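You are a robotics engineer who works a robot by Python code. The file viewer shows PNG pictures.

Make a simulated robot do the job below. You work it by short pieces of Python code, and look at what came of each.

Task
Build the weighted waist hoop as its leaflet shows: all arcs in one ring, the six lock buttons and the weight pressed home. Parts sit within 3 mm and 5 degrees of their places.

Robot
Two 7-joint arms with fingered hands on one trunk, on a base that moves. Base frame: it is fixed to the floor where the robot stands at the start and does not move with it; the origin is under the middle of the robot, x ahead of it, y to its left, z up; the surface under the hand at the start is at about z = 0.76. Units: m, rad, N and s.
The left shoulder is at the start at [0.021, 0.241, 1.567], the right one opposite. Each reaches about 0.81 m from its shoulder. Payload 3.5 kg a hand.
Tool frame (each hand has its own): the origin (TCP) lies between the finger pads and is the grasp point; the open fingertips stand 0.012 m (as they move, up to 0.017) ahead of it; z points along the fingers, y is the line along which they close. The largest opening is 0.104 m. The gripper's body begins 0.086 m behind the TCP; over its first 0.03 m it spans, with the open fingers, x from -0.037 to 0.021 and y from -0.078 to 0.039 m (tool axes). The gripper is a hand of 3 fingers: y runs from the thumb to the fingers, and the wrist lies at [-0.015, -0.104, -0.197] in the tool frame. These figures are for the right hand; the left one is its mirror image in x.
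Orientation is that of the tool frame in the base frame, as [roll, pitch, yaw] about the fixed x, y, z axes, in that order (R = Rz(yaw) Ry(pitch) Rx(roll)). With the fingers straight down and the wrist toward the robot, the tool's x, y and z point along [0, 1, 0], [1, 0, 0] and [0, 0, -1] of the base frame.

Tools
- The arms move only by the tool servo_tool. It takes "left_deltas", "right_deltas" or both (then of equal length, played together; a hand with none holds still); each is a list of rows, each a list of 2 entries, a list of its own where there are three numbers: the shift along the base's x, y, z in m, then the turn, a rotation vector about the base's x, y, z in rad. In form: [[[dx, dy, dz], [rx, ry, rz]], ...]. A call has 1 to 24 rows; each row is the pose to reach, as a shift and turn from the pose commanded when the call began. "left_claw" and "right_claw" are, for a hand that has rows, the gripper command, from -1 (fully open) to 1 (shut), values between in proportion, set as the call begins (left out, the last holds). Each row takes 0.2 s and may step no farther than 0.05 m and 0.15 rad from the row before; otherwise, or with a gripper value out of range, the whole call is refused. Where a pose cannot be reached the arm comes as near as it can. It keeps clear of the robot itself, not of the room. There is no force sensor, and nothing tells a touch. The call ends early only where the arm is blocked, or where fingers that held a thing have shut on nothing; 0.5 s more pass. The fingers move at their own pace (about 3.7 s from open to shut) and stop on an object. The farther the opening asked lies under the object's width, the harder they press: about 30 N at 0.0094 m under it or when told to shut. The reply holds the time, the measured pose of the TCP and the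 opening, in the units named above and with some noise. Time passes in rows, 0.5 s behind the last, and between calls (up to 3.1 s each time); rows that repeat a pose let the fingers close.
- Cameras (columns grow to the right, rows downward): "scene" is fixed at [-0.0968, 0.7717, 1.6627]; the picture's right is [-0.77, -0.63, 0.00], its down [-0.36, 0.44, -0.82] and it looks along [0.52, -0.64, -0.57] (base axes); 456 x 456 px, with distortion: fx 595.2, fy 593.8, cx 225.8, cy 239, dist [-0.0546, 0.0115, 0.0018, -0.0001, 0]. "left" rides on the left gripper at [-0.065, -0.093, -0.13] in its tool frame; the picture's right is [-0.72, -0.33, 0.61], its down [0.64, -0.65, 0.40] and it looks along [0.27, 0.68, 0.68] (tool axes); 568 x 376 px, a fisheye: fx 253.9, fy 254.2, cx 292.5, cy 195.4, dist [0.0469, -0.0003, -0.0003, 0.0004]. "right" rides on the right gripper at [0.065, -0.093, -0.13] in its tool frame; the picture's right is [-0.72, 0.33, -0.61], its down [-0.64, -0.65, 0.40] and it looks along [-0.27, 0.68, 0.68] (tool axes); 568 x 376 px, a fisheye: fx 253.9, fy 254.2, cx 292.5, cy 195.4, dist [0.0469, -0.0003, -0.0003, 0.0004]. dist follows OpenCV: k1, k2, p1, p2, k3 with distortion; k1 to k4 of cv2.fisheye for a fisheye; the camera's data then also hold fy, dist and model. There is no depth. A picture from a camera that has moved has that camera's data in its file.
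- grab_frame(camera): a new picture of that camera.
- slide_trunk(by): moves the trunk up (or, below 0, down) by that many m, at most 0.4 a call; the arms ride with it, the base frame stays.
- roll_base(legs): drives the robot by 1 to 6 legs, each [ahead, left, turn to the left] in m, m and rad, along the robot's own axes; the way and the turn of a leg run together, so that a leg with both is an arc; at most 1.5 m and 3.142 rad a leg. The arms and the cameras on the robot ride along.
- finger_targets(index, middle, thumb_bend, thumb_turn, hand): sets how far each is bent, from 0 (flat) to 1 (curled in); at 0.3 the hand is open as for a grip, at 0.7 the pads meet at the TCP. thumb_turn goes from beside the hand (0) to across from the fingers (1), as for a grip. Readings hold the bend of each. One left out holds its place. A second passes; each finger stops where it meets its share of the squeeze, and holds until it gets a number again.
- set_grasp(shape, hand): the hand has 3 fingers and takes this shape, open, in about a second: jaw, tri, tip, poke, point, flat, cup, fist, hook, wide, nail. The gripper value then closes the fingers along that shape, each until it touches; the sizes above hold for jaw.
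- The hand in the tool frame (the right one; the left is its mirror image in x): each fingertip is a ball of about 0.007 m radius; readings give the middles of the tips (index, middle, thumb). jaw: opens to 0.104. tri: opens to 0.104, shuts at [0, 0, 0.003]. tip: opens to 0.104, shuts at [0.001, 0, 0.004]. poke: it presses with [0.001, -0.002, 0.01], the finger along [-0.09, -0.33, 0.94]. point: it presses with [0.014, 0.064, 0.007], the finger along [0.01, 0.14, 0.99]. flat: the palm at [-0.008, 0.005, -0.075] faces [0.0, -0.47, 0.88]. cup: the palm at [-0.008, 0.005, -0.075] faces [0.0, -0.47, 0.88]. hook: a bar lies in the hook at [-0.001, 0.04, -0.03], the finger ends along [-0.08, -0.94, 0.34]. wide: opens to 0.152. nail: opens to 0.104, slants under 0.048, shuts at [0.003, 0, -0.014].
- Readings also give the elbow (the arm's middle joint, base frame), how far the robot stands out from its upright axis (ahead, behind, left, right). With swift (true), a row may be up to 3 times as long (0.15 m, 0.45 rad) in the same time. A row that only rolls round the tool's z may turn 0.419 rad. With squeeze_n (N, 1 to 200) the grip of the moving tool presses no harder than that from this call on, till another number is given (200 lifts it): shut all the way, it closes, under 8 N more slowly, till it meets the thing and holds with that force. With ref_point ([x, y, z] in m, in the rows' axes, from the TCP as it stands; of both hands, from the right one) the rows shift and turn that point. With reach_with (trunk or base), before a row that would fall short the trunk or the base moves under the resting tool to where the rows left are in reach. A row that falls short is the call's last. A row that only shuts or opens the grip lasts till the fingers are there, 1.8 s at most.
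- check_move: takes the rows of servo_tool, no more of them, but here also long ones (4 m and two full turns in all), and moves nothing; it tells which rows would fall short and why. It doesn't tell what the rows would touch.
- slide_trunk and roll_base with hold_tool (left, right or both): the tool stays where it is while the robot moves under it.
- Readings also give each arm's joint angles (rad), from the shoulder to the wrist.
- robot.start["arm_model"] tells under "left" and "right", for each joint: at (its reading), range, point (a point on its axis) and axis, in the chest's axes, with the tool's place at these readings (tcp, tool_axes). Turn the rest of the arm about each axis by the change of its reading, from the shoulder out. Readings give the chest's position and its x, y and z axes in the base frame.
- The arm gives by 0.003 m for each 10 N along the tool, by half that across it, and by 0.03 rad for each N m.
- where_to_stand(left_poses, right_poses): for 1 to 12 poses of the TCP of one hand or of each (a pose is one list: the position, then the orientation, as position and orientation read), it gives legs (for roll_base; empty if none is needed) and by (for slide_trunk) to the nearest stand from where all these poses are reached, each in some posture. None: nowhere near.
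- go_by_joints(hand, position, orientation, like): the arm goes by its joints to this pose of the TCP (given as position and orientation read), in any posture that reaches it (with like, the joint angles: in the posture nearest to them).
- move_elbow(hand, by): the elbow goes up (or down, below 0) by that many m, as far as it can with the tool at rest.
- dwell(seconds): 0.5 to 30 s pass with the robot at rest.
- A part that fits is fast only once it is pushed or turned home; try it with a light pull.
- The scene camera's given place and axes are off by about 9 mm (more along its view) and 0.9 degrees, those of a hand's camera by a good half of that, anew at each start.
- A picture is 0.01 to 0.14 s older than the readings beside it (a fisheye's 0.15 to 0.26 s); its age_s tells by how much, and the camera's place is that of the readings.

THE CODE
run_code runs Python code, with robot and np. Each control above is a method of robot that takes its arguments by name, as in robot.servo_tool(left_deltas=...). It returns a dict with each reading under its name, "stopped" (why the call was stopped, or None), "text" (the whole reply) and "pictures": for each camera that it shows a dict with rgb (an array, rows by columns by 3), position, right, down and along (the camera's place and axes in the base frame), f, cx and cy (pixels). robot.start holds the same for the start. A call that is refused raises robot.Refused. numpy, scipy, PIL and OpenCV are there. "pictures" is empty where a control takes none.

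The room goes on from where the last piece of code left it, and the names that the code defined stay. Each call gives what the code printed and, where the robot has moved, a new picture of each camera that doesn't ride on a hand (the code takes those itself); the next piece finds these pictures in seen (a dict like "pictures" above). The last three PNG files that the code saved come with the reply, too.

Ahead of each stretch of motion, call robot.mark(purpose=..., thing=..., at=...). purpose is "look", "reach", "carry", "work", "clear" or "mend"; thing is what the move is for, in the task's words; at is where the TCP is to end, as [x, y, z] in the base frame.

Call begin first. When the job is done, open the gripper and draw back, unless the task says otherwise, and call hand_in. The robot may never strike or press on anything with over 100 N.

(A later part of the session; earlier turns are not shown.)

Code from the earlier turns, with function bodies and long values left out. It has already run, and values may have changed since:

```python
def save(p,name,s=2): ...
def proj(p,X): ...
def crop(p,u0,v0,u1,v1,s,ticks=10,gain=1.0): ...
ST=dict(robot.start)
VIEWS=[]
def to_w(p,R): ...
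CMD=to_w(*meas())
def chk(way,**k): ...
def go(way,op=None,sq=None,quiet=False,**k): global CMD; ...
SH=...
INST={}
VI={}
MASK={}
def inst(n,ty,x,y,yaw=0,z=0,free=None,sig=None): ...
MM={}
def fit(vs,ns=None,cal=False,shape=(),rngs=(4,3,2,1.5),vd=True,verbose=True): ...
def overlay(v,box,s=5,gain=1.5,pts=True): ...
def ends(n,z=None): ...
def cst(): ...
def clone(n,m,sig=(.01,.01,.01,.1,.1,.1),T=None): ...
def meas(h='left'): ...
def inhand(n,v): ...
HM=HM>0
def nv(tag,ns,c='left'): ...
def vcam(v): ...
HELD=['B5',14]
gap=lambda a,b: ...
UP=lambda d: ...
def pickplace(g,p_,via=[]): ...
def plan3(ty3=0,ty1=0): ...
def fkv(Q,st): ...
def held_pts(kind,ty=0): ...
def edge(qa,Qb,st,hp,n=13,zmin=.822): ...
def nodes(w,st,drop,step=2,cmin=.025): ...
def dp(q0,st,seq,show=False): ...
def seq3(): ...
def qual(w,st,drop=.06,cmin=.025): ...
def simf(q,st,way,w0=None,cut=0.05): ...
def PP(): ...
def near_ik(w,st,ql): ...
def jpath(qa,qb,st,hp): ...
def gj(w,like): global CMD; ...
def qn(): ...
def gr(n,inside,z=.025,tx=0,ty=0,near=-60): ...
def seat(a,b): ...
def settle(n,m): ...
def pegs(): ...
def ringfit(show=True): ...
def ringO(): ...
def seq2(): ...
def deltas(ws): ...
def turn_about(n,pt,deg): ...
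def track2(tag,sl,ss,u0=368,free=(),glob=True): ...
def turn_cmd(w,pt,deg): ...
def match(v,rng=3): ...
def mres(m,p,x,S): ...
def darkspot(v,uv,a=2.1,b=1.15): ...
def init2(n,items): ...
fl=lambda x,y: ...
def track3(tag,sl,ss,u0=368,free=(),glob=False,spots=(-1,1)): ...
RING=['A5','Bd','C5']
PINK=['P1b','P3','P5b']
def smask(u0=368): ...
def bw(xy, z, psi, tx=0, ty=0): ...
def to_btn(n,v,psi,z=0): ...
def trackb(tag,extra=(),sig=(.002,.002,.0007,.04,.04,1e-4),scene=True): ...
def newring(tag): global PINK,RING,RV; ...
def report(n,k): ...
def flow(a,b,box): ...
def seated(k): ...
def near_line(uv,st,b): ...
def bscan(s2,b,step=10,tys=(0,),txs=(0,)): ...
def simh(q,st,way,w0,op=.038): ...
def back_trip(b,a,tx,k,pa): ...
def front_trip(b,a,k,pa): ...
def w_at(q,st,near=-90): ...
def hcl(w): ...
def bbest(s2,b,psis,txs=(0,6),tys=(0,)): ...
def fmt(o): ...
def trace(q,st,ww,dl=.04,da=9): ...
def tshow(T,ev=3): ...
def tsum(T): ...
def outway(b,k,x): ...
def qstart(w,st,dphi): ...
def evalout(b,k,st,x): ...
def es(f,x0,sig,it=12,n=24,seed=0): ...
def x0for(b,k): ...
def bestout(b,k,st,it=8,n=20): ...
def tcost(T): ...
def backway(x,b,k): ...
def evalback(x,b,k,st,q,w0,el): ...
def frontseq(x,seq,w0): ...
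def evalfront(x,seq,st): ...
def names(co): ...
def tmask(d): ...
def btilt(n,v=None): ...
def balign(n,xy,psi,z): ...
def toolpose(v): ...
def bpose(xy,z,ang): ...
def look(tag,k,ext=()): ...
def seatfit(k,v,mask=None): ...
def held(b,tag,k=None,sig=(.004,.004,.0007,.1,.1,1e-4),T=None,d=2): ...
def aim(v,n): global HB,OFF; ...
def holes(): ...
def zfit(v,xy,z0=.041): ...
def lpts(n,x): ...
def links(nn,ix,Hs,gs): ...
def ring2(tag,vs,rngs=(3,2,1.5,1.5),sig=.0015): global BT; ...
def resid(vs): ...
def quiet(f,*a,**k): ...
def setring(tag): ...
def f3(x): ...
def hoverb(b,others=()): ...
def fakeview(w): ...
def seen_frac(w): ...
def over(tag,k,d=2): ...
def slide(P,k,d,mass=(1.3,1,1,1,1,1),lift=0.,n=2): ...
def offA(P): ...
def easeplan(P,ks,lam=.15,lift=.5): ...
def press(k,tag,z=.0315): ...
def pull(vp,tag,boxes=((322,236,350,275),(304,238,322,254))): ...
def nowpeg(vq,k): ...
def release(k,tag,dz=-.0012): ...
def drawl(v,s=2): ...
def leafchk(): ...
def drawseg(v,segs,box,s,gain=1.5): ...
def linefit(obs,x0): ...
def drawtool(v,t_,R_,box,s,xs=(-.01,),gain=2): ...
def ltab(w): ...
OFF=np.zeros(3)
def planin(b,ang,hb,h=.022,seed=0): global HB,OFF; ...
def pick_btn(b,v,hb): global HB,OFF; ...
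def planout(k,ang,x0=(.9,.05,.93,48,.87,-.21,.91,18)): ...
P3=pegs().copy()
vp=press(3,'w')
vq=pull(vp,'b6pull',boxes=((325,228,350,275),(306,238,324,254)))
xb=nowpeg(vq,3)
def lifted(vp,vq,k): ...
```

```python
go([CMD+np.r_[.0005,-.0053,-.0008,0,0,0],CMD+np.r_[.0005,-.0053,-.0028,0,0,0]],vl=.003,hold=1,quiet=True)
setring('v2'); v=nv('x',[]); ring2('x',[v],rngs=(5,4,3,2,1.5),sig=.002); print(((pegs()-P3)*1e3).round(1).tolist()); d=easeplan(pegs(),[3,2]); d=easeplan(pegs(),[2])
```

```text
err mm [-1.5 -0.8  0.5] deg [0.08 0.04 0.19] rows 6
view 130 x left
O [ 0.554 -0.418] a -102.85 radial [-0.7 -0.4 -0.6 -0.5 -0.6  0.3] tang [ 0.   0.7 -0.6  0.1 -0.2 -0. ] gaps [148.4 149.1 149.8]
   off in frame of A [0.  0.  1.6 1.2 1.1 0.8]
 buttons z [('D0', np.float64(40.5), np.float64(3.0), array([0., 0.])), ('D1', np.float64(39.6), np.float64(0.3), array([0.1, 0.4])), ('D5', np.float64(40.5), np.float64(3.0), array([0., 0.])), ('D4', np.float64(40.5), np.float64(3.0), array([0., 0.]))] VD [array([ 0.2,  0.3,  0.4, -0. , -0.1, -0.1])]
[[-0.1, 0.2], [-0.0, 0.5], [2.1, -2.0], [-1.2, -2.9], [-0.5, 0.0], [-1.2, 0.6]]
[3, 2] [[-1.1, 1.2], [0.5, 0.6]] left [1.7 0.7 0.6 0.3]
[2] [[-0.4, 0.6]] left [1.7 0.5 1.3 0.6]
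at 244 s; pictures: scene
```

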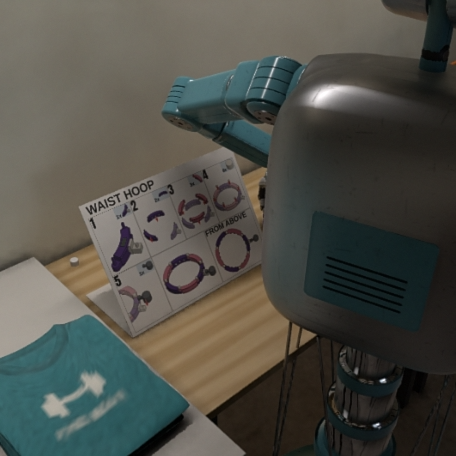

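```python
v=release(3,'y',dz=-.0002); Pg=pegs(); vrel3=v
for a in (54,58): T,way=planin('b4',[a,0,0],[.0012,-.0005,.013])
```

```text
err mm [-1.3 -0.9  0.3] deg [0.15 0.12 0.15] rows 5
0.0377
view 131 y left
O [ 0.5538 -0.4182] a -102.86 radial [-0.9 -0.1 -0.7 -0.7 -0.3  0.4] tang [ 0.1  0.7 -0.7  0.1 -0.1 -0.2] gaps [148.4 149.3 150. ]
   off in frame of A [0.  0.  1.8 1.8 1.2 1.4]
 buttons z [('D0', np.float64(40.5), np.float64(3.0), array([0., 0.])), ('D1', np.float64(39.6), np.float64(0.3), array([0.2, 0.3])), ('D5', np.float64(40.5), np.float64(3.0), array([0., 0.])), ('D4', np.float64(40.5), np.float64(3.0), array([0., 0.])), ('D3', np.float64(40.1), np.float64(0.3), array([ 0.3, -0.5]))] VD [array([ 0. ,  0.1,  0.1, -0. ,  0.4, -0.2])]
[[0.4525, -0.5275], [0.5987, -0.5612], [0.6993, -0.452], [0.6553, -0.3086], [0.5099, -0.2751], [0.4073, -0.3845]]
b4 [ 0.88 -0.08  0.9  60.49  0.84 -0.22  0.88 21.84] cost 8.1 arm 17 hand 22 mg 0.38 dq 0.15 q5 0.48 [ 0.3   1.46 -1.75  1.04  1.44 -0.49  2.37] [ 0.27  1.37 -1.75  0.92  1.51 -0.48  2.32]
[37. 41. 39. 42. 46. 52. 62. 75. 58. 45. 39. 41. 52. 50. 46. 44. 43. 41. 38. 33. 29. 25. 22. 22. 22.] [77. 88. 82. 73. 66. 61. 62. 64. 59. 54. 54. 55. 62. 50. 46. 44. 43. 43. 44. 42. 42. 36. 30. 25. 17.]
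b4 [ 0.88 -0.04  0.94 51.06  0.85 -0.22  0.92 17.32] cost 7.7 arm 19 hand 20 mg 0.40 dq 0.15 q5 0.50 [ 0.43  1.45 -1.89  1.    1.56 -0.52  2.33] [ 0.38  1.35 -1.89  0.88  1.66 -0.5   2.27]
[37. 41. 39. 41. 45. 49. 59. 77. 55. 41. 39. 48. 58. 57. 53. 49. 44. 40. 35. 29. 25. 20. 20. 20.] [77. 88. 83. 77. 74. 75. 81. 91. 87. 80. 73. 72. 79. 67. 57. 49. 45. 43. 45. 43. 38. 34. 27. 19.]
at 246 s; pictures: scene, o2.png
```

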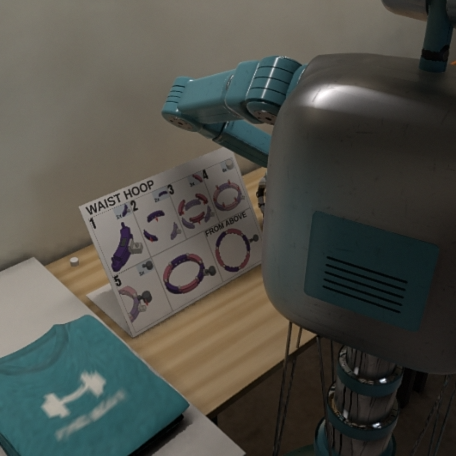

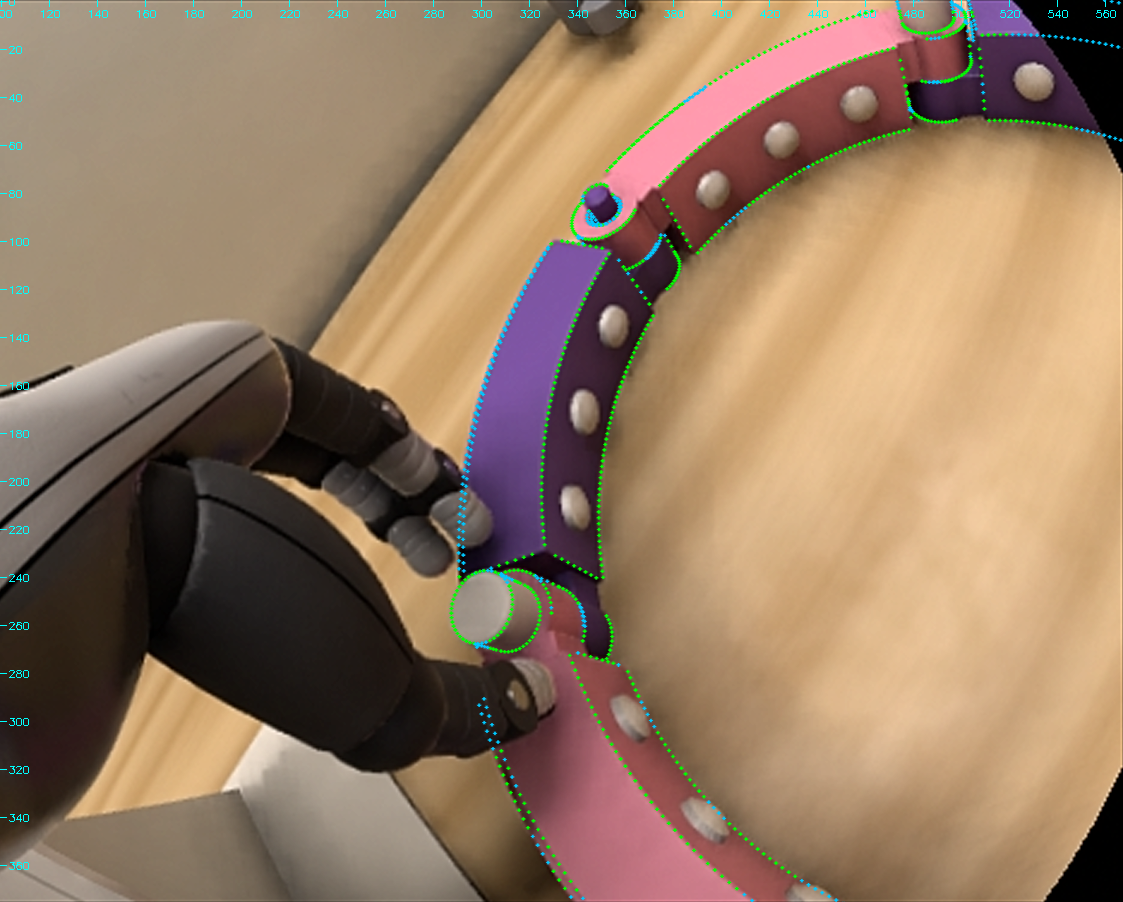

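```python
T,way=planin('b4',[55,0,0],[.0012,-.0005,.013]); chk(way,smooth=1); assert T['ch'].min()>.02 and T['ca'].min()>.016
robot.mark(purpose='reach',thing='lock button',at=[float(a) for a in (way[-1]+UP(-.022))[:3]])
go(way,smooth=.9); v=hoverb('b4'); print(ST['left_fingertips']); leafchk()
T=trace(qn(),cst(),[to_w(*meas()),to_w(*meas())+UP(-.022)]); print(tsum(T),T['Q'][-1].round(2))
```

```text
b4 [ 0.88 -0.09  0.9  58.07  0.84 -0.22  0.88 27.58] cost 7.9 arm 17 hand 22 mg 0.39 dq 0.14 q5 0.49 [ 0.29  1.46 -1.73  1.03  1.46 -0.51  2.36] [ 0.26  1.37 -1.74  0.91  1.53 -0.49  2.3 ]
[37. 41. 39. 40. 44. 49. 55. 65. 76. 57. 45. 43. 50. 46. 43. 41. 41. 41. 37. 33. 29. 26. 23. 22. 22.] [77. 88. 83. 76. 69. 64. 62. 63. 65. 59. 54. 55. 60. 46. 43. 41. 41. 42. 43. 43. 43. 36. 31. 25. 17.]
24 every row is in reach
left fingertips at the last pose, as now bent (base frame): [[0.968, 0.138, 0.793], [0.954, 0.148, 0.793], [0.933, 0.098, 0.794]]
stopped None t 251.6 pos [0.9478, 0.1192, 0.797] rpy [-3.14, -0.001, 2.531] w 0.0377
 q [0.257, 1.463, -1.689, 1.033, 1.452, -0.515, 2.358] E [0.7358, 0.038, 1.234] chest [0.1996, -0.0266, 1.2968] hd -80.1
 err mm [-0.9 -1.5  0.3] deg [-0.04  0.1   0.04] rows 25
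view 132 b4hover left
[-1.3 -1. ] [ 0.   0.   0.1  0.  -0.  -0. ] inhand [ 2.6 -1.4 35.7] act-cmd [-0.8 -1.9  0.2]
[[-0.0067, 0.0262, 0.0038], [0.0111, 0.0262, 0.004], [-0.0004, -0.0276, 0.0019]]
view 133 leaf scene
 leaflet [-0. -0.] [-0. -0.]
cost 3.4 arm 17 hand 23 mg 0.62 dq 0.11 q5 0.50 [ 0.24  1.38 -1.69  0.92  1.51 -0.5   2.31]
at 252 s; pictures: scene, o.png
```

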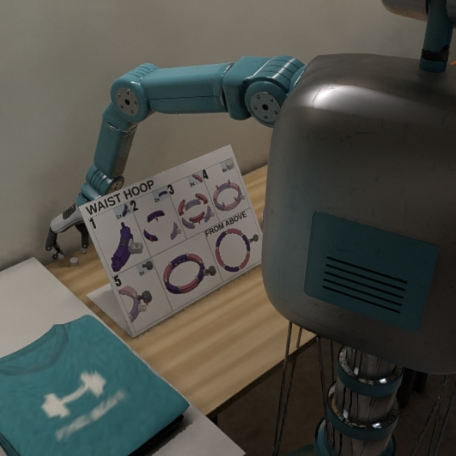

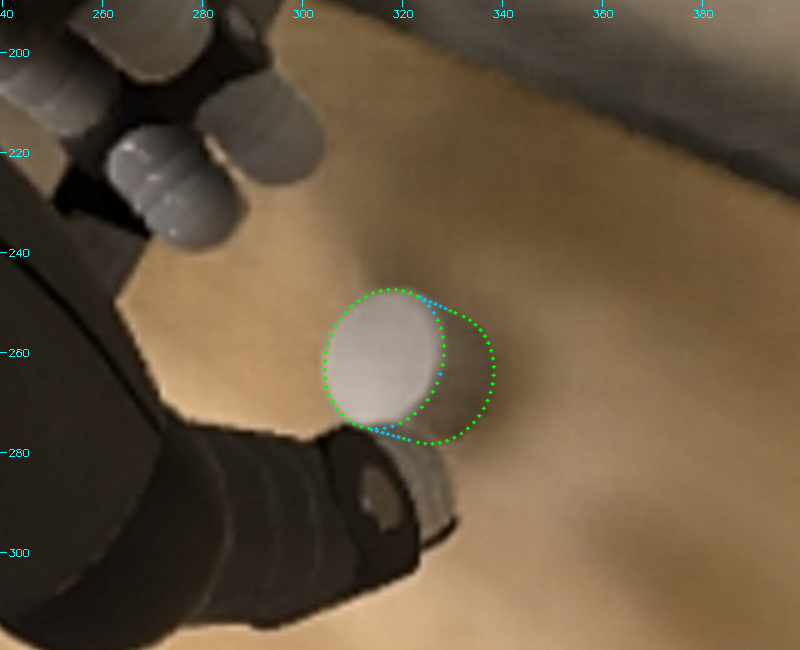

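```python
n,v=pick_btn('b4',132,[.0012,-.0005,.0132]); leafchk()
aim(v,HELD[0]); Pg=pegs()
for pa in (-80,-60,-40,-20): T,way=planout(2,[pa,2,0],x0=(.89,-.07,.9,52,.85,-.22,.88,20))
```

```text
table 0.023688192536073398
 err mm [-1.3 -0.6  1.1] deg [0.05 0.08 0.1 ] rows 4
stopped None t 254.6 pos [0.9471, 0.1201, 0.7759] rpy [-3.141, -0.001, 2.533] w 0.0152
 q [0.234, 1.382, -1.688, 0.939, 1.487, -0.503, 2.337] E [0.7302, 0.0345, 1.2109] chest [0.1995, -0.0266, 1.2968] hd -80.1
 tips [[-0.0064, 0.0138, 0.0044], [0.011, 0.0099, 0.0036], [-0.0007, -0.0164, 0.0018]] [0.65, 0.68, 0.63, 1.0]
view 134 b4grip left
 inhand [-0.6 -0.1 14. ] axis [-0.1 -2.1] z 0.4  [[-0.0064, 0.0138, 0.0044], [0.011, 0.0099, 0.0036], [-0.0007, -0.0164, 0.0018]]
view 135 leaf scene
 leaflet [-0. -0.] [-0. -0.]
[-80, 2, 0] [ 0.88 -0.08  0.89 60.41  0.86 -0.23  0.88 16.03] cost 8.5 arm 17 hand 24 mg 0.40 dq 0.23 q5 0.35 [13, 13, 7, 0, 0, 3] end [78. 76.] [42. 27.]
[-60, 2, 0] [ 0.89 -0.09  0.89 58.19  0.86 -0.24  0.87  7.06] cost 8.1 arm 17 hand 24 mg 0.40 dq 0.14 q5 0.50 [9, 13, 7, 0, 0, 0] end [95. 91.] [50. 40.]
[-40, 2, 0] [ 0.88 -0.08  0.89 62.07  0.86 -0.22  0.87  9.04] cost 7.9 arm 17 hand 24 mg 0.37 dq 0.14 q5 0.50 [4, 13, 7, 0, 0, 0] end [124. 118.] [66. 56.]
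[-20, 2, 0] [ 0.88 -0.09  0.89 59.43  0.87 -0.23  0.87 17.42] cost 7.8 arm 17 hand 24 mg 0.37 dq 0.14 q5 0.50 [2, 13, 9, 0, 0, 0] end [157. 151.] [81. 75.]
at 255 s; pictures: scene, o.png
```

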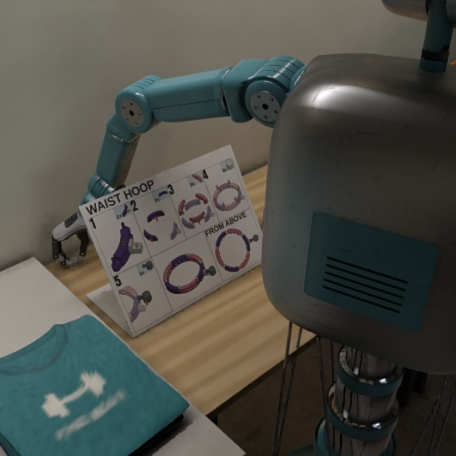

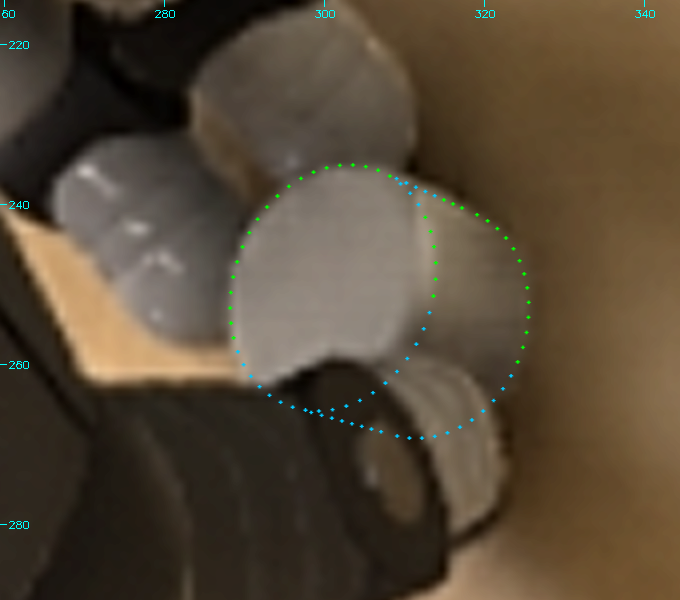

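```python
ang=[-58,2,0]; T,way=planout(2,ang,x0=(.89,-.07,.9,52,.85,-.22,.88,20)); print((T['ch']*1e3).round(0),(T['ca']*1e3).round(0)); chk(way,smooth=.7,vl=.05,va=.16); assert T['ch'].min()>.022 and T['ca'][2:].min()>.03
robot.mark(purpose='carry',thing='lock button',at=[float(a) for a in bpose(Pg[2],.04,ang)[:3]])
go(way,smooth=.8,hold=2,vl=.044,va=.14); n,v=over('z',2,d=2); leafchk()
```

```text
[-58, 2, 0] [ 0.89 -0.08  0.89 57.09  0.85 -0.24  0.87  9.56] cost 8.1 arm 17 hand 24 mg 0.40 dq 0.13 q5 0.50 [8, 13, 7, 0, 0, 0] end [98. 93.] [52. 42.]
[26. 24. 24. 28. 32. 36. 40. 40. 40. 41. 43. 49. 42. 41. 45. 54. 66. 73. 80. 82. 82. 84. 86. 88. 91. 94. 98. 93.] [17. 27. 36. 40. 41. 42. 41. 40. 40. 41. 43. 55. 48. 45. 43. 44. 47. 50. 50. 50. 50. 51. 51. 52. 51. 51. 52. 42.]
24 every row is in reach
left fingertips at the last pose, as now bent (base frame): [[0.702, -0.467, 0.832], [0.715, -0.455, 0.833], [0.692, -0.439, 0.835]]
stopped None t 260.6 pos [0.6997, -0.4514, 0.8352] rpy [-3.109, -0.004, 0.563] w 0.012
 q [1.04, 0.956, -1.557, 1.33, 0.625, -0.721, 1.293] E [0.6929, -0.1277, 1.1859] chest [0.1995, -0.0265, 1.2971] hd -80.1
 err mm [-2.2 -0.2 -0.5] deg [-0.   -0.23  0.22] rows 27
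view 136 z left
O [ 0.5532 -0.4184] a -102.95 radial [-1.3  0.3 -0.9 -0.8  0.3  0.3] tang [ 0.3  0.9 -1.   0.   0.1 -0.3] gaps [148.1 149.8 150. ]
   off in frame of A [0.  0.  2.6 2.8 2.6 2.2]
 buttons z [('D0', np.float64(40.5), np.float64(3.0), array([0., 0.])), ('D1', np.float64(40.0), np.float64(0.3), array([0. , 0.3])), ('D5', np.float64(40.5), np.float64(3.0), array([0., 0.])), ('D4', np.float64(40.5), np.float64(3.0), array([0., 0.])), ('D3', np.float64(40.5), np.float64(3.0), array([0., 0.]))] VD [array([-0.4,  0.1, -0. , -0.2, -0.3,  0.3])]
[[0.4521, -0.5275], [0.5982, -0.5618], [0.6983, -0.4528], [0.6549, -0.3092], [0.5091, -0.2748], [0.4068, -0.3845]]
 inhand [-1.7 -1.2 13.9] axis [1.4 0. ] z 60.4 btn-peg [-1.1  1.5] [[-0.0064, 0.0138, 0.0044], [0.0118, 0.0091, 0.0036], [-0.0003, -0.0162, 0.0031]]
view 137 leaf scene
 leaflet [-0. -0.] [-0. -0.]
at 261 s; pictures: scene, o2.png, o.png
```

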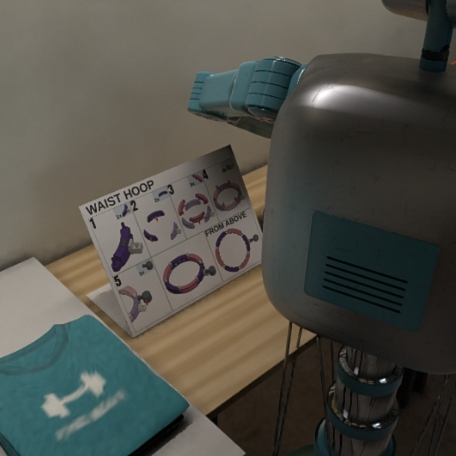

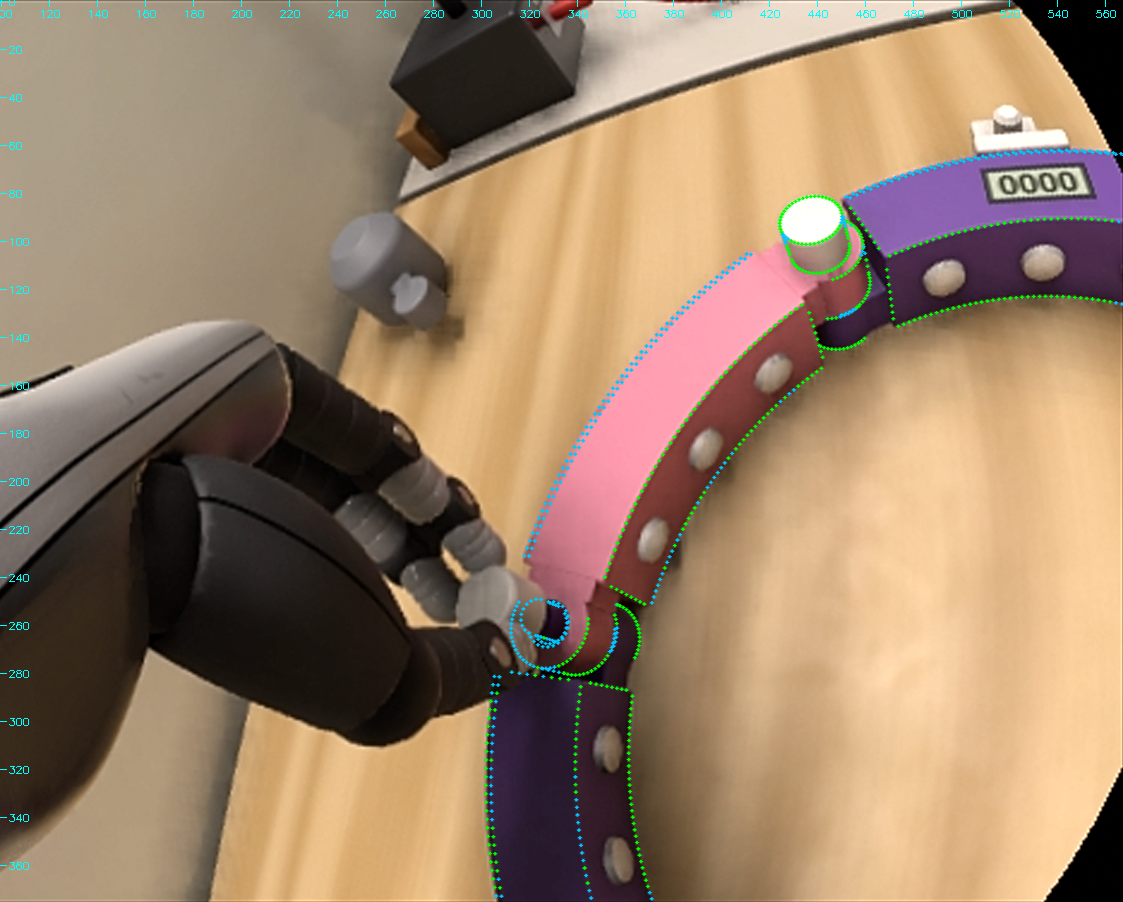

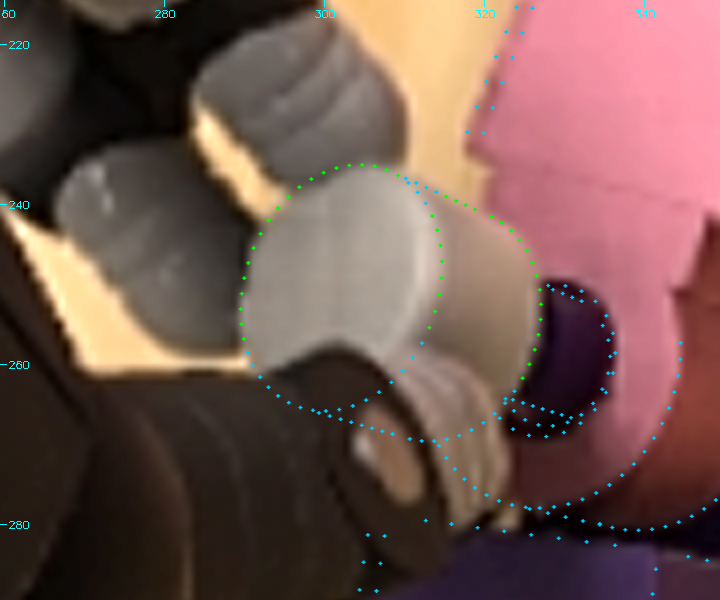

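```python
P2=pegs().copy(); aim(136,HELD[0]); HB=np.array([-.0015,-.001,.0142]); ang=[-58,1,1]; print(OFF); OFF[0]-=.0003; vp=press(2,'aa')
```

```text
[0.0018 0.0003 0.0003]
corr [ 0.2 -1.4 -7.1]
 err mm [-1.4 -3.7 10.3] deg [-0.04  0.06  0.09] rows 11
view 138 aa left
O [ 0.5536 -0.4187] a -102.96 radial [-1.5  0.3 -0.6 -0.9  0.4  0.5] tang [ 0.3  1.  -1.1 -0.1  0.3 -0.3] gaps [148.1 150.1 150. ]
   off in frame of A [0.  0.  2.6 3.2 3.2 2.7]
 buttons z [('D0', np.float64(40.5), np.float64(3.0), array([0., 0.])), ('D1', np.float64(40.1), np.float64(0.2), array([-0.3, -0.2])), ('D5', np.float64(40.5), np.float64(3.0), array([0., 0.])), ('D4', np.float64(40.5), np.float64(3.0), array([0., 0.])), ('D3', np.float64(40.5), np.float64(3.0), array([0., 0.]))] VD [array([ 0.2,  0.2, -0.3, -0.2,  0.2,  0.1])]
 act-cmd [-0.3 -3.3 10.6] lug in hand [ 0.8 -2.9 16.4] peg moved [ 0.6 -0.4] [[-0.0057, 0.0131, 0.0043], [0.012, 0.0087, 0.0024], [0.0019, -0.0154, 0.0023]]
n 29 mad px 0.546
  D2.139 [ 0.6991 -0.4535  0.0419] [0. 0. 0.] sd [0.51 0.29 0.82] [0.01 0.01 0.01]
at 263 s; pictures: scene, o.png
```

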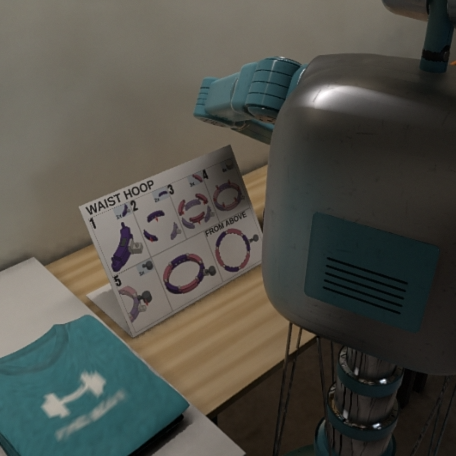

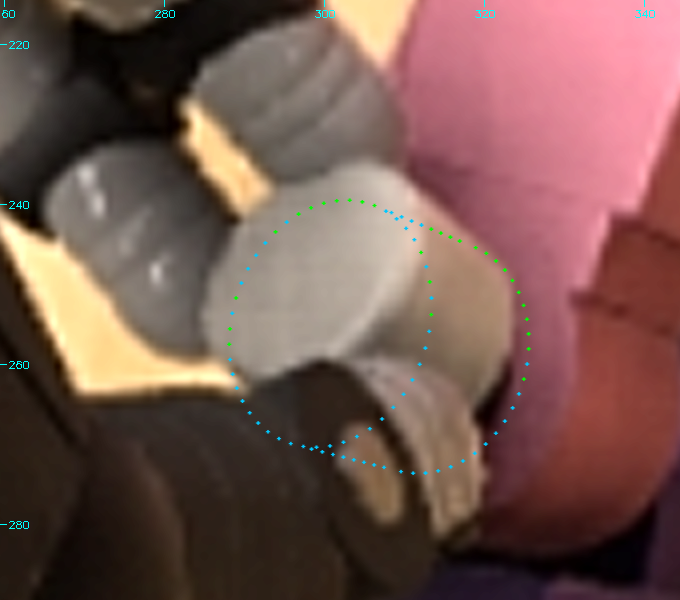

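```python
def freefit(v,k,inits,d=1,sig=(.002,.002,.002,.3,.3,1e-4)):
    t,R=toolpose(v); best=[]; keep=VI[v]; MASK[v]=tmask(d)
    for i,(hb,ax) in enumerate(inits):
        nm='F%d'%i; p=t+R@hb; up=R@np.r_[np.radians(ax),-1]; up/=np.linalg.norm(up); inst(nm,'btn',p[0],p[1],z=p[2]-SH['ZT'],sig=sig); INST[nm]['x'][3:5]=np.cross([0,0,1],up)[:2]; INST[nm]['x0']=INST[nm]['x'].copy(); VI[v]=[nm]
        fit([v],ns=[nm],rngs=(4,3,2,1.5),vd=False,verbose=False); r=MM[v][0]['r']; a,Rb=inhand(nm,v); x=INST[nm]['x']
        print(nm,len(r),np.median(np.abs(r)).round(2),'inhand',(a*1e3).round(1),'axis',np.degrees(Rb[:2,2]).round(1),'z %.1f'%(x[2]*1e3),'vs peg',((x[:2]-pegs()[k])*1e3).round(1),'world lean',np.degrees([x[4],-x[3]]).round(1)); best.append((np.median(np.abs(r))/len(r),overlay(v,(270,220,345,285),10,gain=1.8),nm))
    VI[v]=keep; MASK[v]=HM; b=min(best,key=lambda a:a[0]); save(b[1],'o.png',1); return b[2]
nm=freefit(138,2,[(np.array([.0,-.003,.011]),[5,15]),(np.array([.0,-.004,.0105]),[8,22]),(np.array([.0,-.002,.011]),[0,10])]); print(CMD,toolpose(138)[0],toolpose(136)[0])
```

```text
F0 46 0.3 inhand [-0.5 -3.9  9.6] axis [-2.5 13.2] z 46.7 vs peg [-1.6  0. ] world lean [  4.7 -14. ]
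F1 46 0.3 inhand [-0.7 -4.2  9.2] axis [-2.3 12.7] z 47.2 vs peg [-1.9  0.1] world lean [  4.5 -13.5]
F2 45 0.23 inhand [-0.1 -3.3 10.1] axis [-5.8  9.7] z 46.3 vs peg [-0.9 -0.3] world lean [ -0.  -12.7]
[  0.7016  -0.4529   0.8076 -58.       1.       1.    ] [ 0.6997 -0.4565  0.8179] [ 0.6995 -0.4518  0.8358]
at 263 s; pictures: o.png
```

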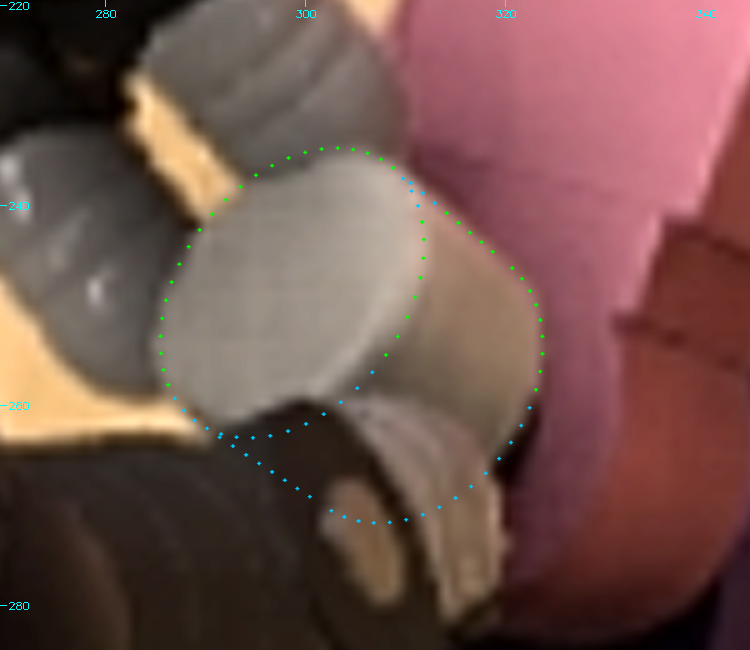

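```python
robot.mark(purpose='mend',thing='lock button',at=[float(a) for a in (CMD+np.r_[-.0005,.003,.008,0,0,0])[:3]])
go([CMD+np.r_[-.0002,.001,.0065,0,0,0],CMD+np.r_[-.0005,.0035,.0075,0,0,0]],vl=.004,hold=1,quiet=True)
v=nv('ab',[]); ring2('ab',[v],sig=.001); print(((pegs()[2]-P2[2])*1e3).round(1),toolpose(v)[0],ST['left_fingertips'])
nm=freefit(v,2,[(np.array([.0,-.003,.011]),[-3,10]),(np.array([-.001,-.002,.012]),[0,4]),(np.array([-.001,-.001,.013]),[0,0])])
```

```text
err mm [-1.3 -3.4  1.5] deg [-0.13 -0.07 -0.03] rows 6
view 139 ab left
O [ 0.5536 -0.4184] a -102.94 radial [-1.4  0.9 -1.  -0.3  0.3  0.4] tang [ 0.3  0.6 -0.8  0.   0.1 -0.3] gaps [148.8 150.1 150. ]
   off in frame of A [0.  0.  3.4 3.9 4.1 3.2]
 buttons z [('D0', np.float64(40.5), np.float64(3.0), array([0., 0.])), ('D1', np.float64(40.2), np.float64(0.2), array([-0.7, -0.2])), ('D5', np.float64(40.5), np.float64(3.0), array([0., 0.])), ('D4', np.float64(40.5), np.float64(3.0), array([0., 0.])), ('D3', np.float64(40.5), np.float64(3.0), array([0., 0.]))] VD [array([ 0.4,  0. ,  0.5, -0.2,  0.1,  0.1])]
[0.2 0.3] [ 0.6998 -0.453   0.816 ] [[-0.0063, 0.0123, 0.0032], [0.011, 0.0101, 0.0037], [0.0005, -0.0159, 0.0019]]
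F0 46 0.16 inhand [-1.8 -2.2 12. ] axis [1.  3.9] z 42.5 vs peg [-1.4  0.7] world lean [ 2.5 -4.1]
F1 46 0.15 inhand [-1.7 -2.  12.3] axis [1.  3.6] z 42.2 vs peg [-1.2  0.6] world lean [ 2.3 -3.8]
F2 46 0.16 inhand [-1.5 -1.7 12.6] axis [1.  3.6] z 41.9 vs peg [-0.9  0.4] world lean [ 2.4 -3.7]
at 264 s; pictures: scene, o.png
```

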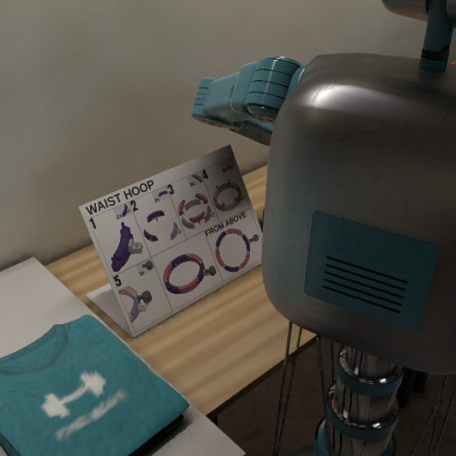

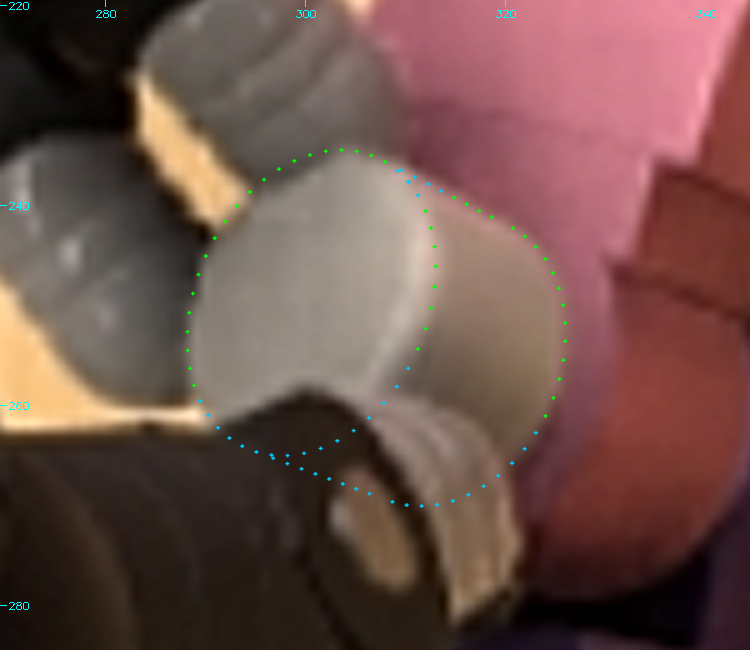

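```python
robot.mark(purpose='work',thing='lock button',at=[float(a) for a in (CMD+np.r_[-.0006,.001,-.001,0,0,0])[:3]])
go([CMD+np.r_[-.0006,.001,-.002,0,0,0],CMD+np.r_[-.0006,.001,-.0078,0,0,0]],vl=.003,hold=1,quiet=True)
vp=nv('ac',[]); ring2('ac',[vp],sig=.001); print(((pegs()[2]-P2[2])*1e3).round(1),toolpose(vp)[0],ST['left_fingertips'])
nm=freefit(vp,2,[(np.array([-.001,-.002,.012]),[0,2]),(np.array([-.001,-.001,.013]),[0,0])]); _=seatfit(2,vp,tmask(1))
```

```text
err mm [-0.9 -4.7  5.5] deg [-0.43 -0.06  0.01] rows 6
view 140 ac left
O [ 0.5535 -0.4185] a -102.95 radial [-1.5  1.  -1.4 -0.3  0.3  0.4] tang [ 0.4  0.6 -0.9  0.1  0.1 -0.3] gaps [148.5 150.  150. ]
   off in frame of A [0.  0.  3.9 4.2 4.3 3.3]
 buttons z [('D0', np.float64(40.5), np.float64(3.0), array([0., 0.])), ('D1', np.float64(40.0), np.float64(0.2), array([-0.3,  0.2])), ('D5', np.float64(40.5), np.float64(3.0), array([0., 0.])), ('D4', np.float64(40.5), np.float64(3.0), array([0., 0.])), ('D3', np.float64(40.5), np.float64(3.0), array([0., 0.]))] VD [array([-0.4, -0.2, -0.4, -0.1, -0. ,  0.1])]
[-0.2  0.1] [ 0.6999 -0.4531  0.8135] [[-0.0063, 0.0123, 0.0032], [0.0113, 0.0078, 0.0033], [0.0005, -0.0159, 0.0019]]
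F0 47 0.16 inhand [-1.8 -2.  10.7] axis [0.1 1.5] z 41.2 vs peg [-0.8  0.5] world lean [ 0.5 -2.2]
F1 47 0.16 inhand [-1.6 -1.7 11.1] axis [0.1 1.2] z 40.8 vs peg [-0.5  0.3] world lean [ 0.3 -1.9]
n 46 mad px 0.219
  D2.141 [ 0.698  -0.4527  0.0405] [0. 0. 0.] sd [0.43 0.23 0.57] [0.01 0.01 0.01]
at 266 s; pictures: scene, o.png
```

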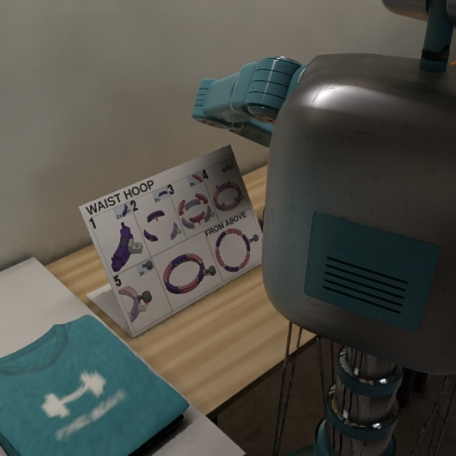

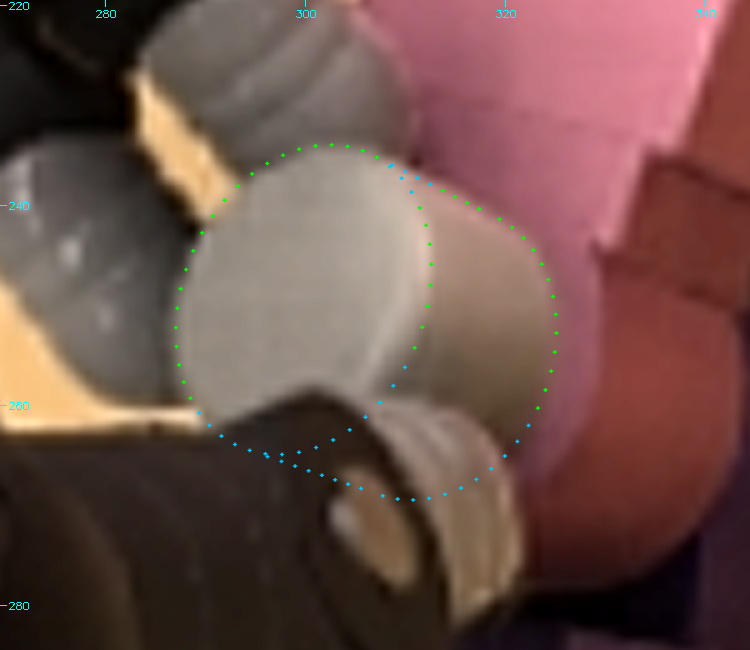

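```python
go([CMD+np.r_[.0002,-.002,.006,0,0,0],CMD+np.r_[.0002,-.0022,.012,0,0,0]],vl=.005,hold=1,quiet=True)
vq=nv('b4pull',[]); save(np.hstack([crop(VIEWS[k_],260,215,360,300,6,gain=2.3) for k_ in (vp,vq)]),'o.png',1)
for box in ((327,228,352,275),(310,234,328,262)): print(box,flow(vp,vq,box))
lifted(vp,vq,2)
```

```text
err mm [-1.6 -1.6 -0.7] deg [-0.13 -0.04  0.03] rows 6
view 141 b4pull left
(327, 228, 352, 275) [ 1.3 -0.1]
(310, 234, 328, 262) [1.6 0.3]
[('MBd', array([1. , 1.5])), ('MP1', array([0.3, 1.7]))] hand rose [-0.6  1.   4.2] [array([-0.1,  0. ]), array([0.5, 0.4])]
at 267 s; pictures: scene, o.png
```

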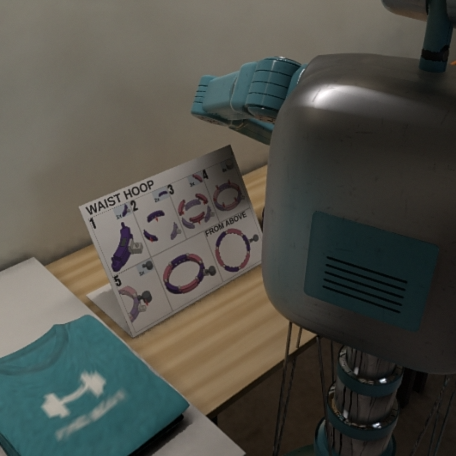

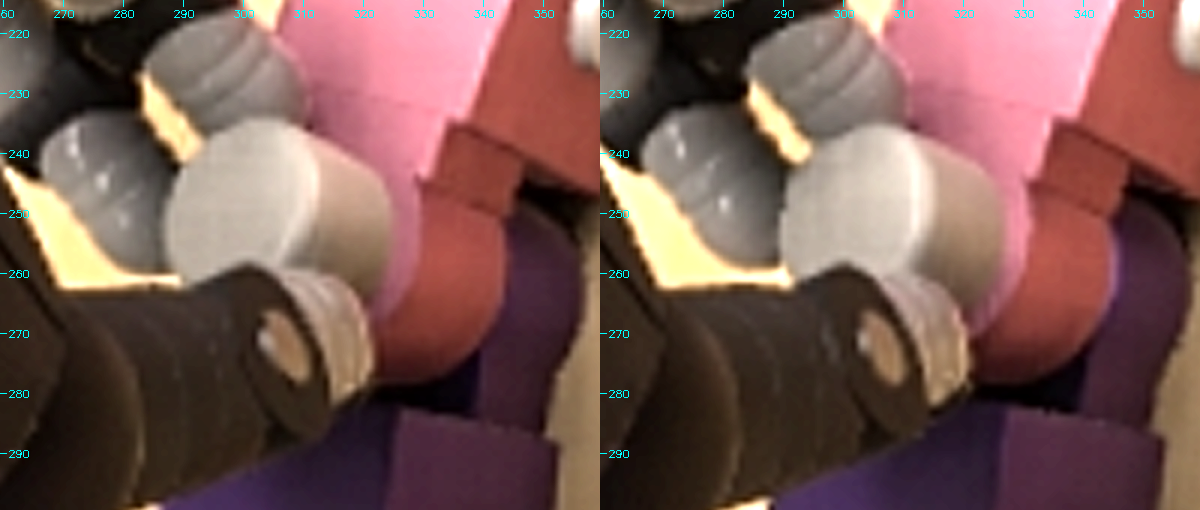

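```python
go([CMD+UP(.0025)],vl=.005,hold=1,quiet=True)
vq2=nv('b4pull2',[])
for box in ((327,228,352,275),(310,234,328,262),(425,75,460,120)): print(box,flow(vq,vq2,box))
lifted(vp,vq2,2)
setring('z'); ring2('z2',[131,136],sig=.001); P2=pegs().copy(); print((offA(P2)*1e3).round(1).tolist(),P2.round(4).tolist()); d=easeplan(P2,[2])
```

```text
err mm [-1.  -1.2 -0.8] deg [-0.11 -0.13 -0.04] rows 3
view 142 b4pull2 left
(327, 228, 352, 275) [0.1 0.1]
(310, 234, 328, 262) [ 0.3 -0. ]
(425, 75, 460, 120) [0.7 1.8]
[('MBd', array([2.4, 2.2])), ('MP1', array([0.7, 3.8]))] hand rose [-0.3  1.   6.6] [array([ 0.9, -0. ]), array([0.9, 0.4])]
O [ 0.5532 -0.4184] a -102.9 radial [-1.5  0.1 -0.8 -0.8 -0.3  0.6] tang [ 0.1  0.9 -0.9  0.1 -0.  -0.2] gaps [148.1 149.4 149.8]
   off in frame of A [0.  0.  2.5 3.1 2.8 2.7]
 buttons z [('D0', np.float64(40.5), np.float64(3.0), array([0., 0.])), ('D1', np.float64(39.8), np.float64(0.2), array([0.4, 0.3])), ('D5', np.float64(40.5), np.float64(3.0), array([0., 0.])), ('D4', np.float64(40.5), np.float64(3.0), array([0., 0.])), ('D3', np.float64(40.0), np.float64(0.3), array([ 0.3, -0.2]))] VD [array([ 0.6, -0.1, -0.1,  0. ,  1.1, -0.2]), array([-0.5,  0.3, -0. , -0.3, -0.3,  0.4])]
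[[-0.0, 0.0], [0.0, -0.0], [2.5, 0.2], [3.1, 0.4], [2.6, 1.0], [2.6, 1.0]] [[0.4522, -0.5272], [0.5982, -0.5616], [0.6985, -0.4525], [0.6547, -0.3091], [0.5092, -0.2753], [0.4065, -0.3846]]
[2] [[0.0, 2.0]] left [1.9 0.5 1.7 1. ]
at 268 s; pictures: scene
```

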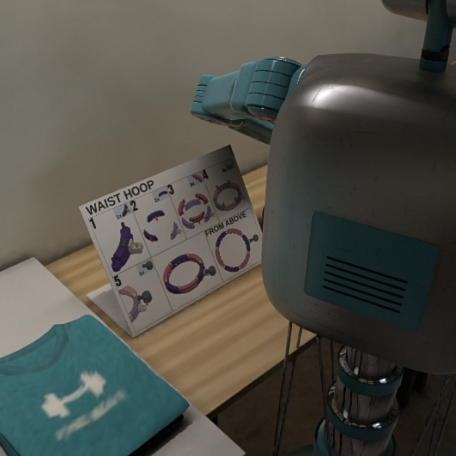

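```python
go([CMD+np.r_[0,.002,-.002,0,0,0],CMD+np.r_[0,.002,-.004,0,0,0]],vl=.003,hold=0,quiet=True)
v=release(2,'ad',dz=-.0003); vrel2=v; print(((pegs()-P2)*1e3).round(1).tolist())
```

```text
err mm [-1.  -0.7 -0.5] deg [-0.11 -0.11  0.  ] rows 4
 err mm [-0.8 -0.6  0.1] deg [ 0.05 -0.04  0.01] rows 5
0.0388
view 143 ad left
O [ 0.5538 -0.4175] a -102.75 radial [-0.8  0.9 -1.8  1.3 -1.   0.6] tang [ 0.2  0.1 -0.2  0.  -0.1  0.1] gaps [149.2 150.1 150. ]
   off in frame of A [0.  0.  3.8 3.  2.7 2.7]
 buttons z [('D0', np.float64(40.5), np.float64(3.0), array([0., 0.])), ('D1', np.float64(40.2), np.float64(0.2), array([-0. , -0.1])), ('D5', np.float64(40.5), np.float64(3.0), array([0., 0.])), ('D4', np.float64(40.5), np.float64(3.0), array([0., 0.])), ('D3', np.float64(40.5), np.float64(3.0), array([0., 0.])), ('D2', np.float64(39.8), np.float64(0.3), array([ 0.4, -0.2]))] VD [array([ 0.4, -0.2,  0.2, -0.1,  0.3,  0. ])]
[[0.4527, -0.5271], [0.5987, -0.5615], [0.6983, -0.4504], [0.6565, -0.3063], [0.5097, -0.2751], [0.4069, -0.3843]]
[[0.5, 0.1], [0.5, 0.1], [-0.2, 2.2], [1.8, 2.8], [0.5, 0.2], [0.4, 0.3]]
at 272 s; pictures: scene, o2.png
```

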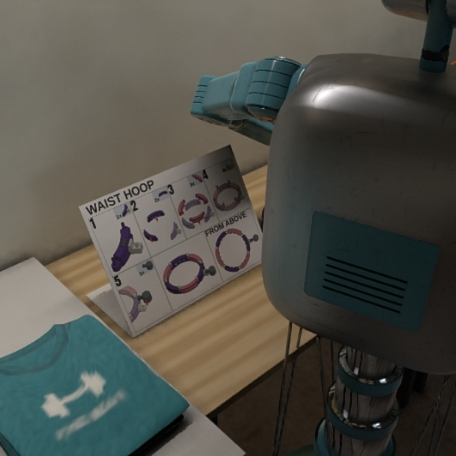

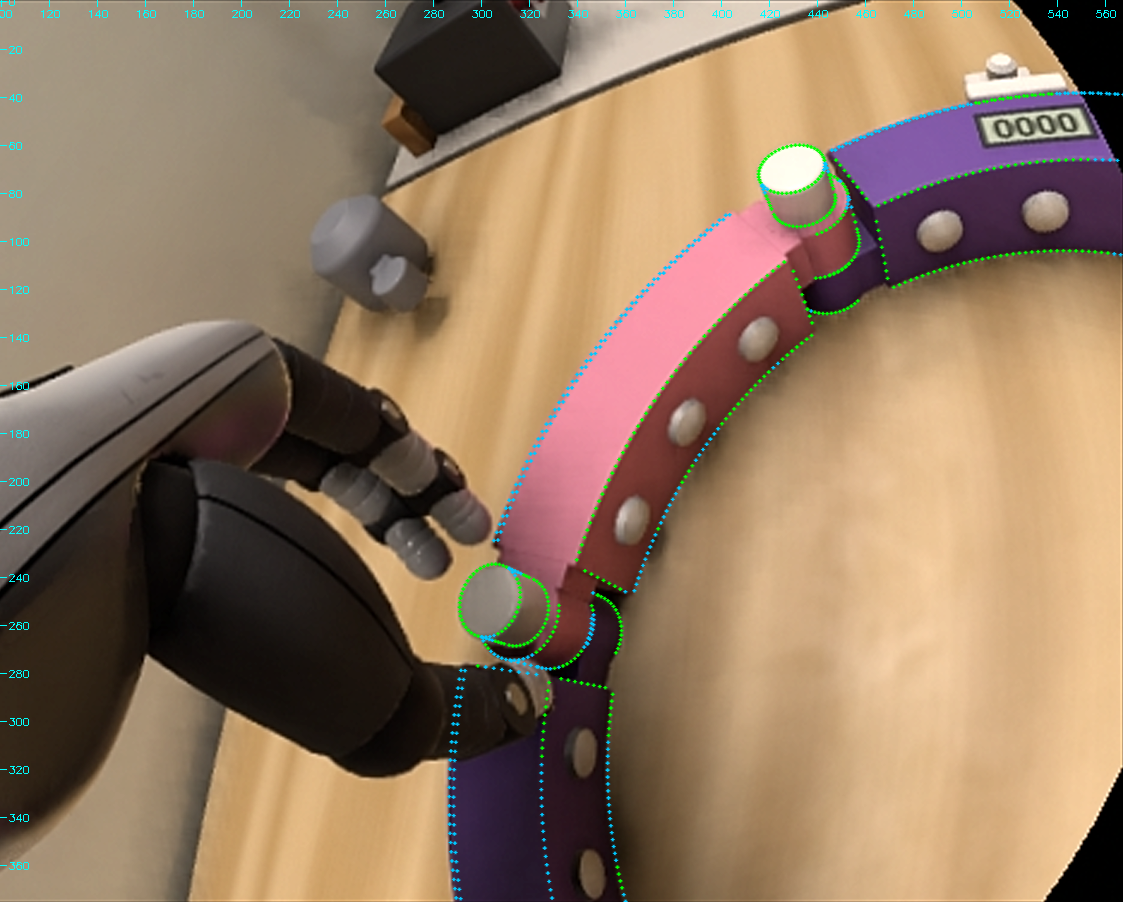

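```python
WV=[18,36,106,111,117,121,136,143,83]
ims=[]
for v in WV:
    c=proj(vcam(v),np.array([[.815,-.655,.79]]))[0]; h=20 if v==83 else 36; ims.append(crop(VIEWS[v],int(c[0]-h),int(c[1]-h),int(c[0]-h)+2*h,int(c[1]-h)+2*h,360/(2*h),gain=1.8))
save(np.vstack([np.hstack(ims[i:i+3]) for i in (0,3,6)]),'a.png',1)
CV=[81,102,103,106,109,111,117,136,143]; ims=[]
for v in CV:
    c=proj(vcam(v),np.array([[.51,-.607,.785]]))[0]; h=30; ims.append(crop(VIEWS[v],int(c[0]-h),int(c[1]-h),int(c[0]-h)+2*h,int(c[1]-h)+2*h,6,gain=1.1))
save(np.vstack([np.hstack(ims[i:i+3]) for i in (0,3,6)]),'b.png',1)
```

```text
at 272 s; pictures: a.png, b.png
```

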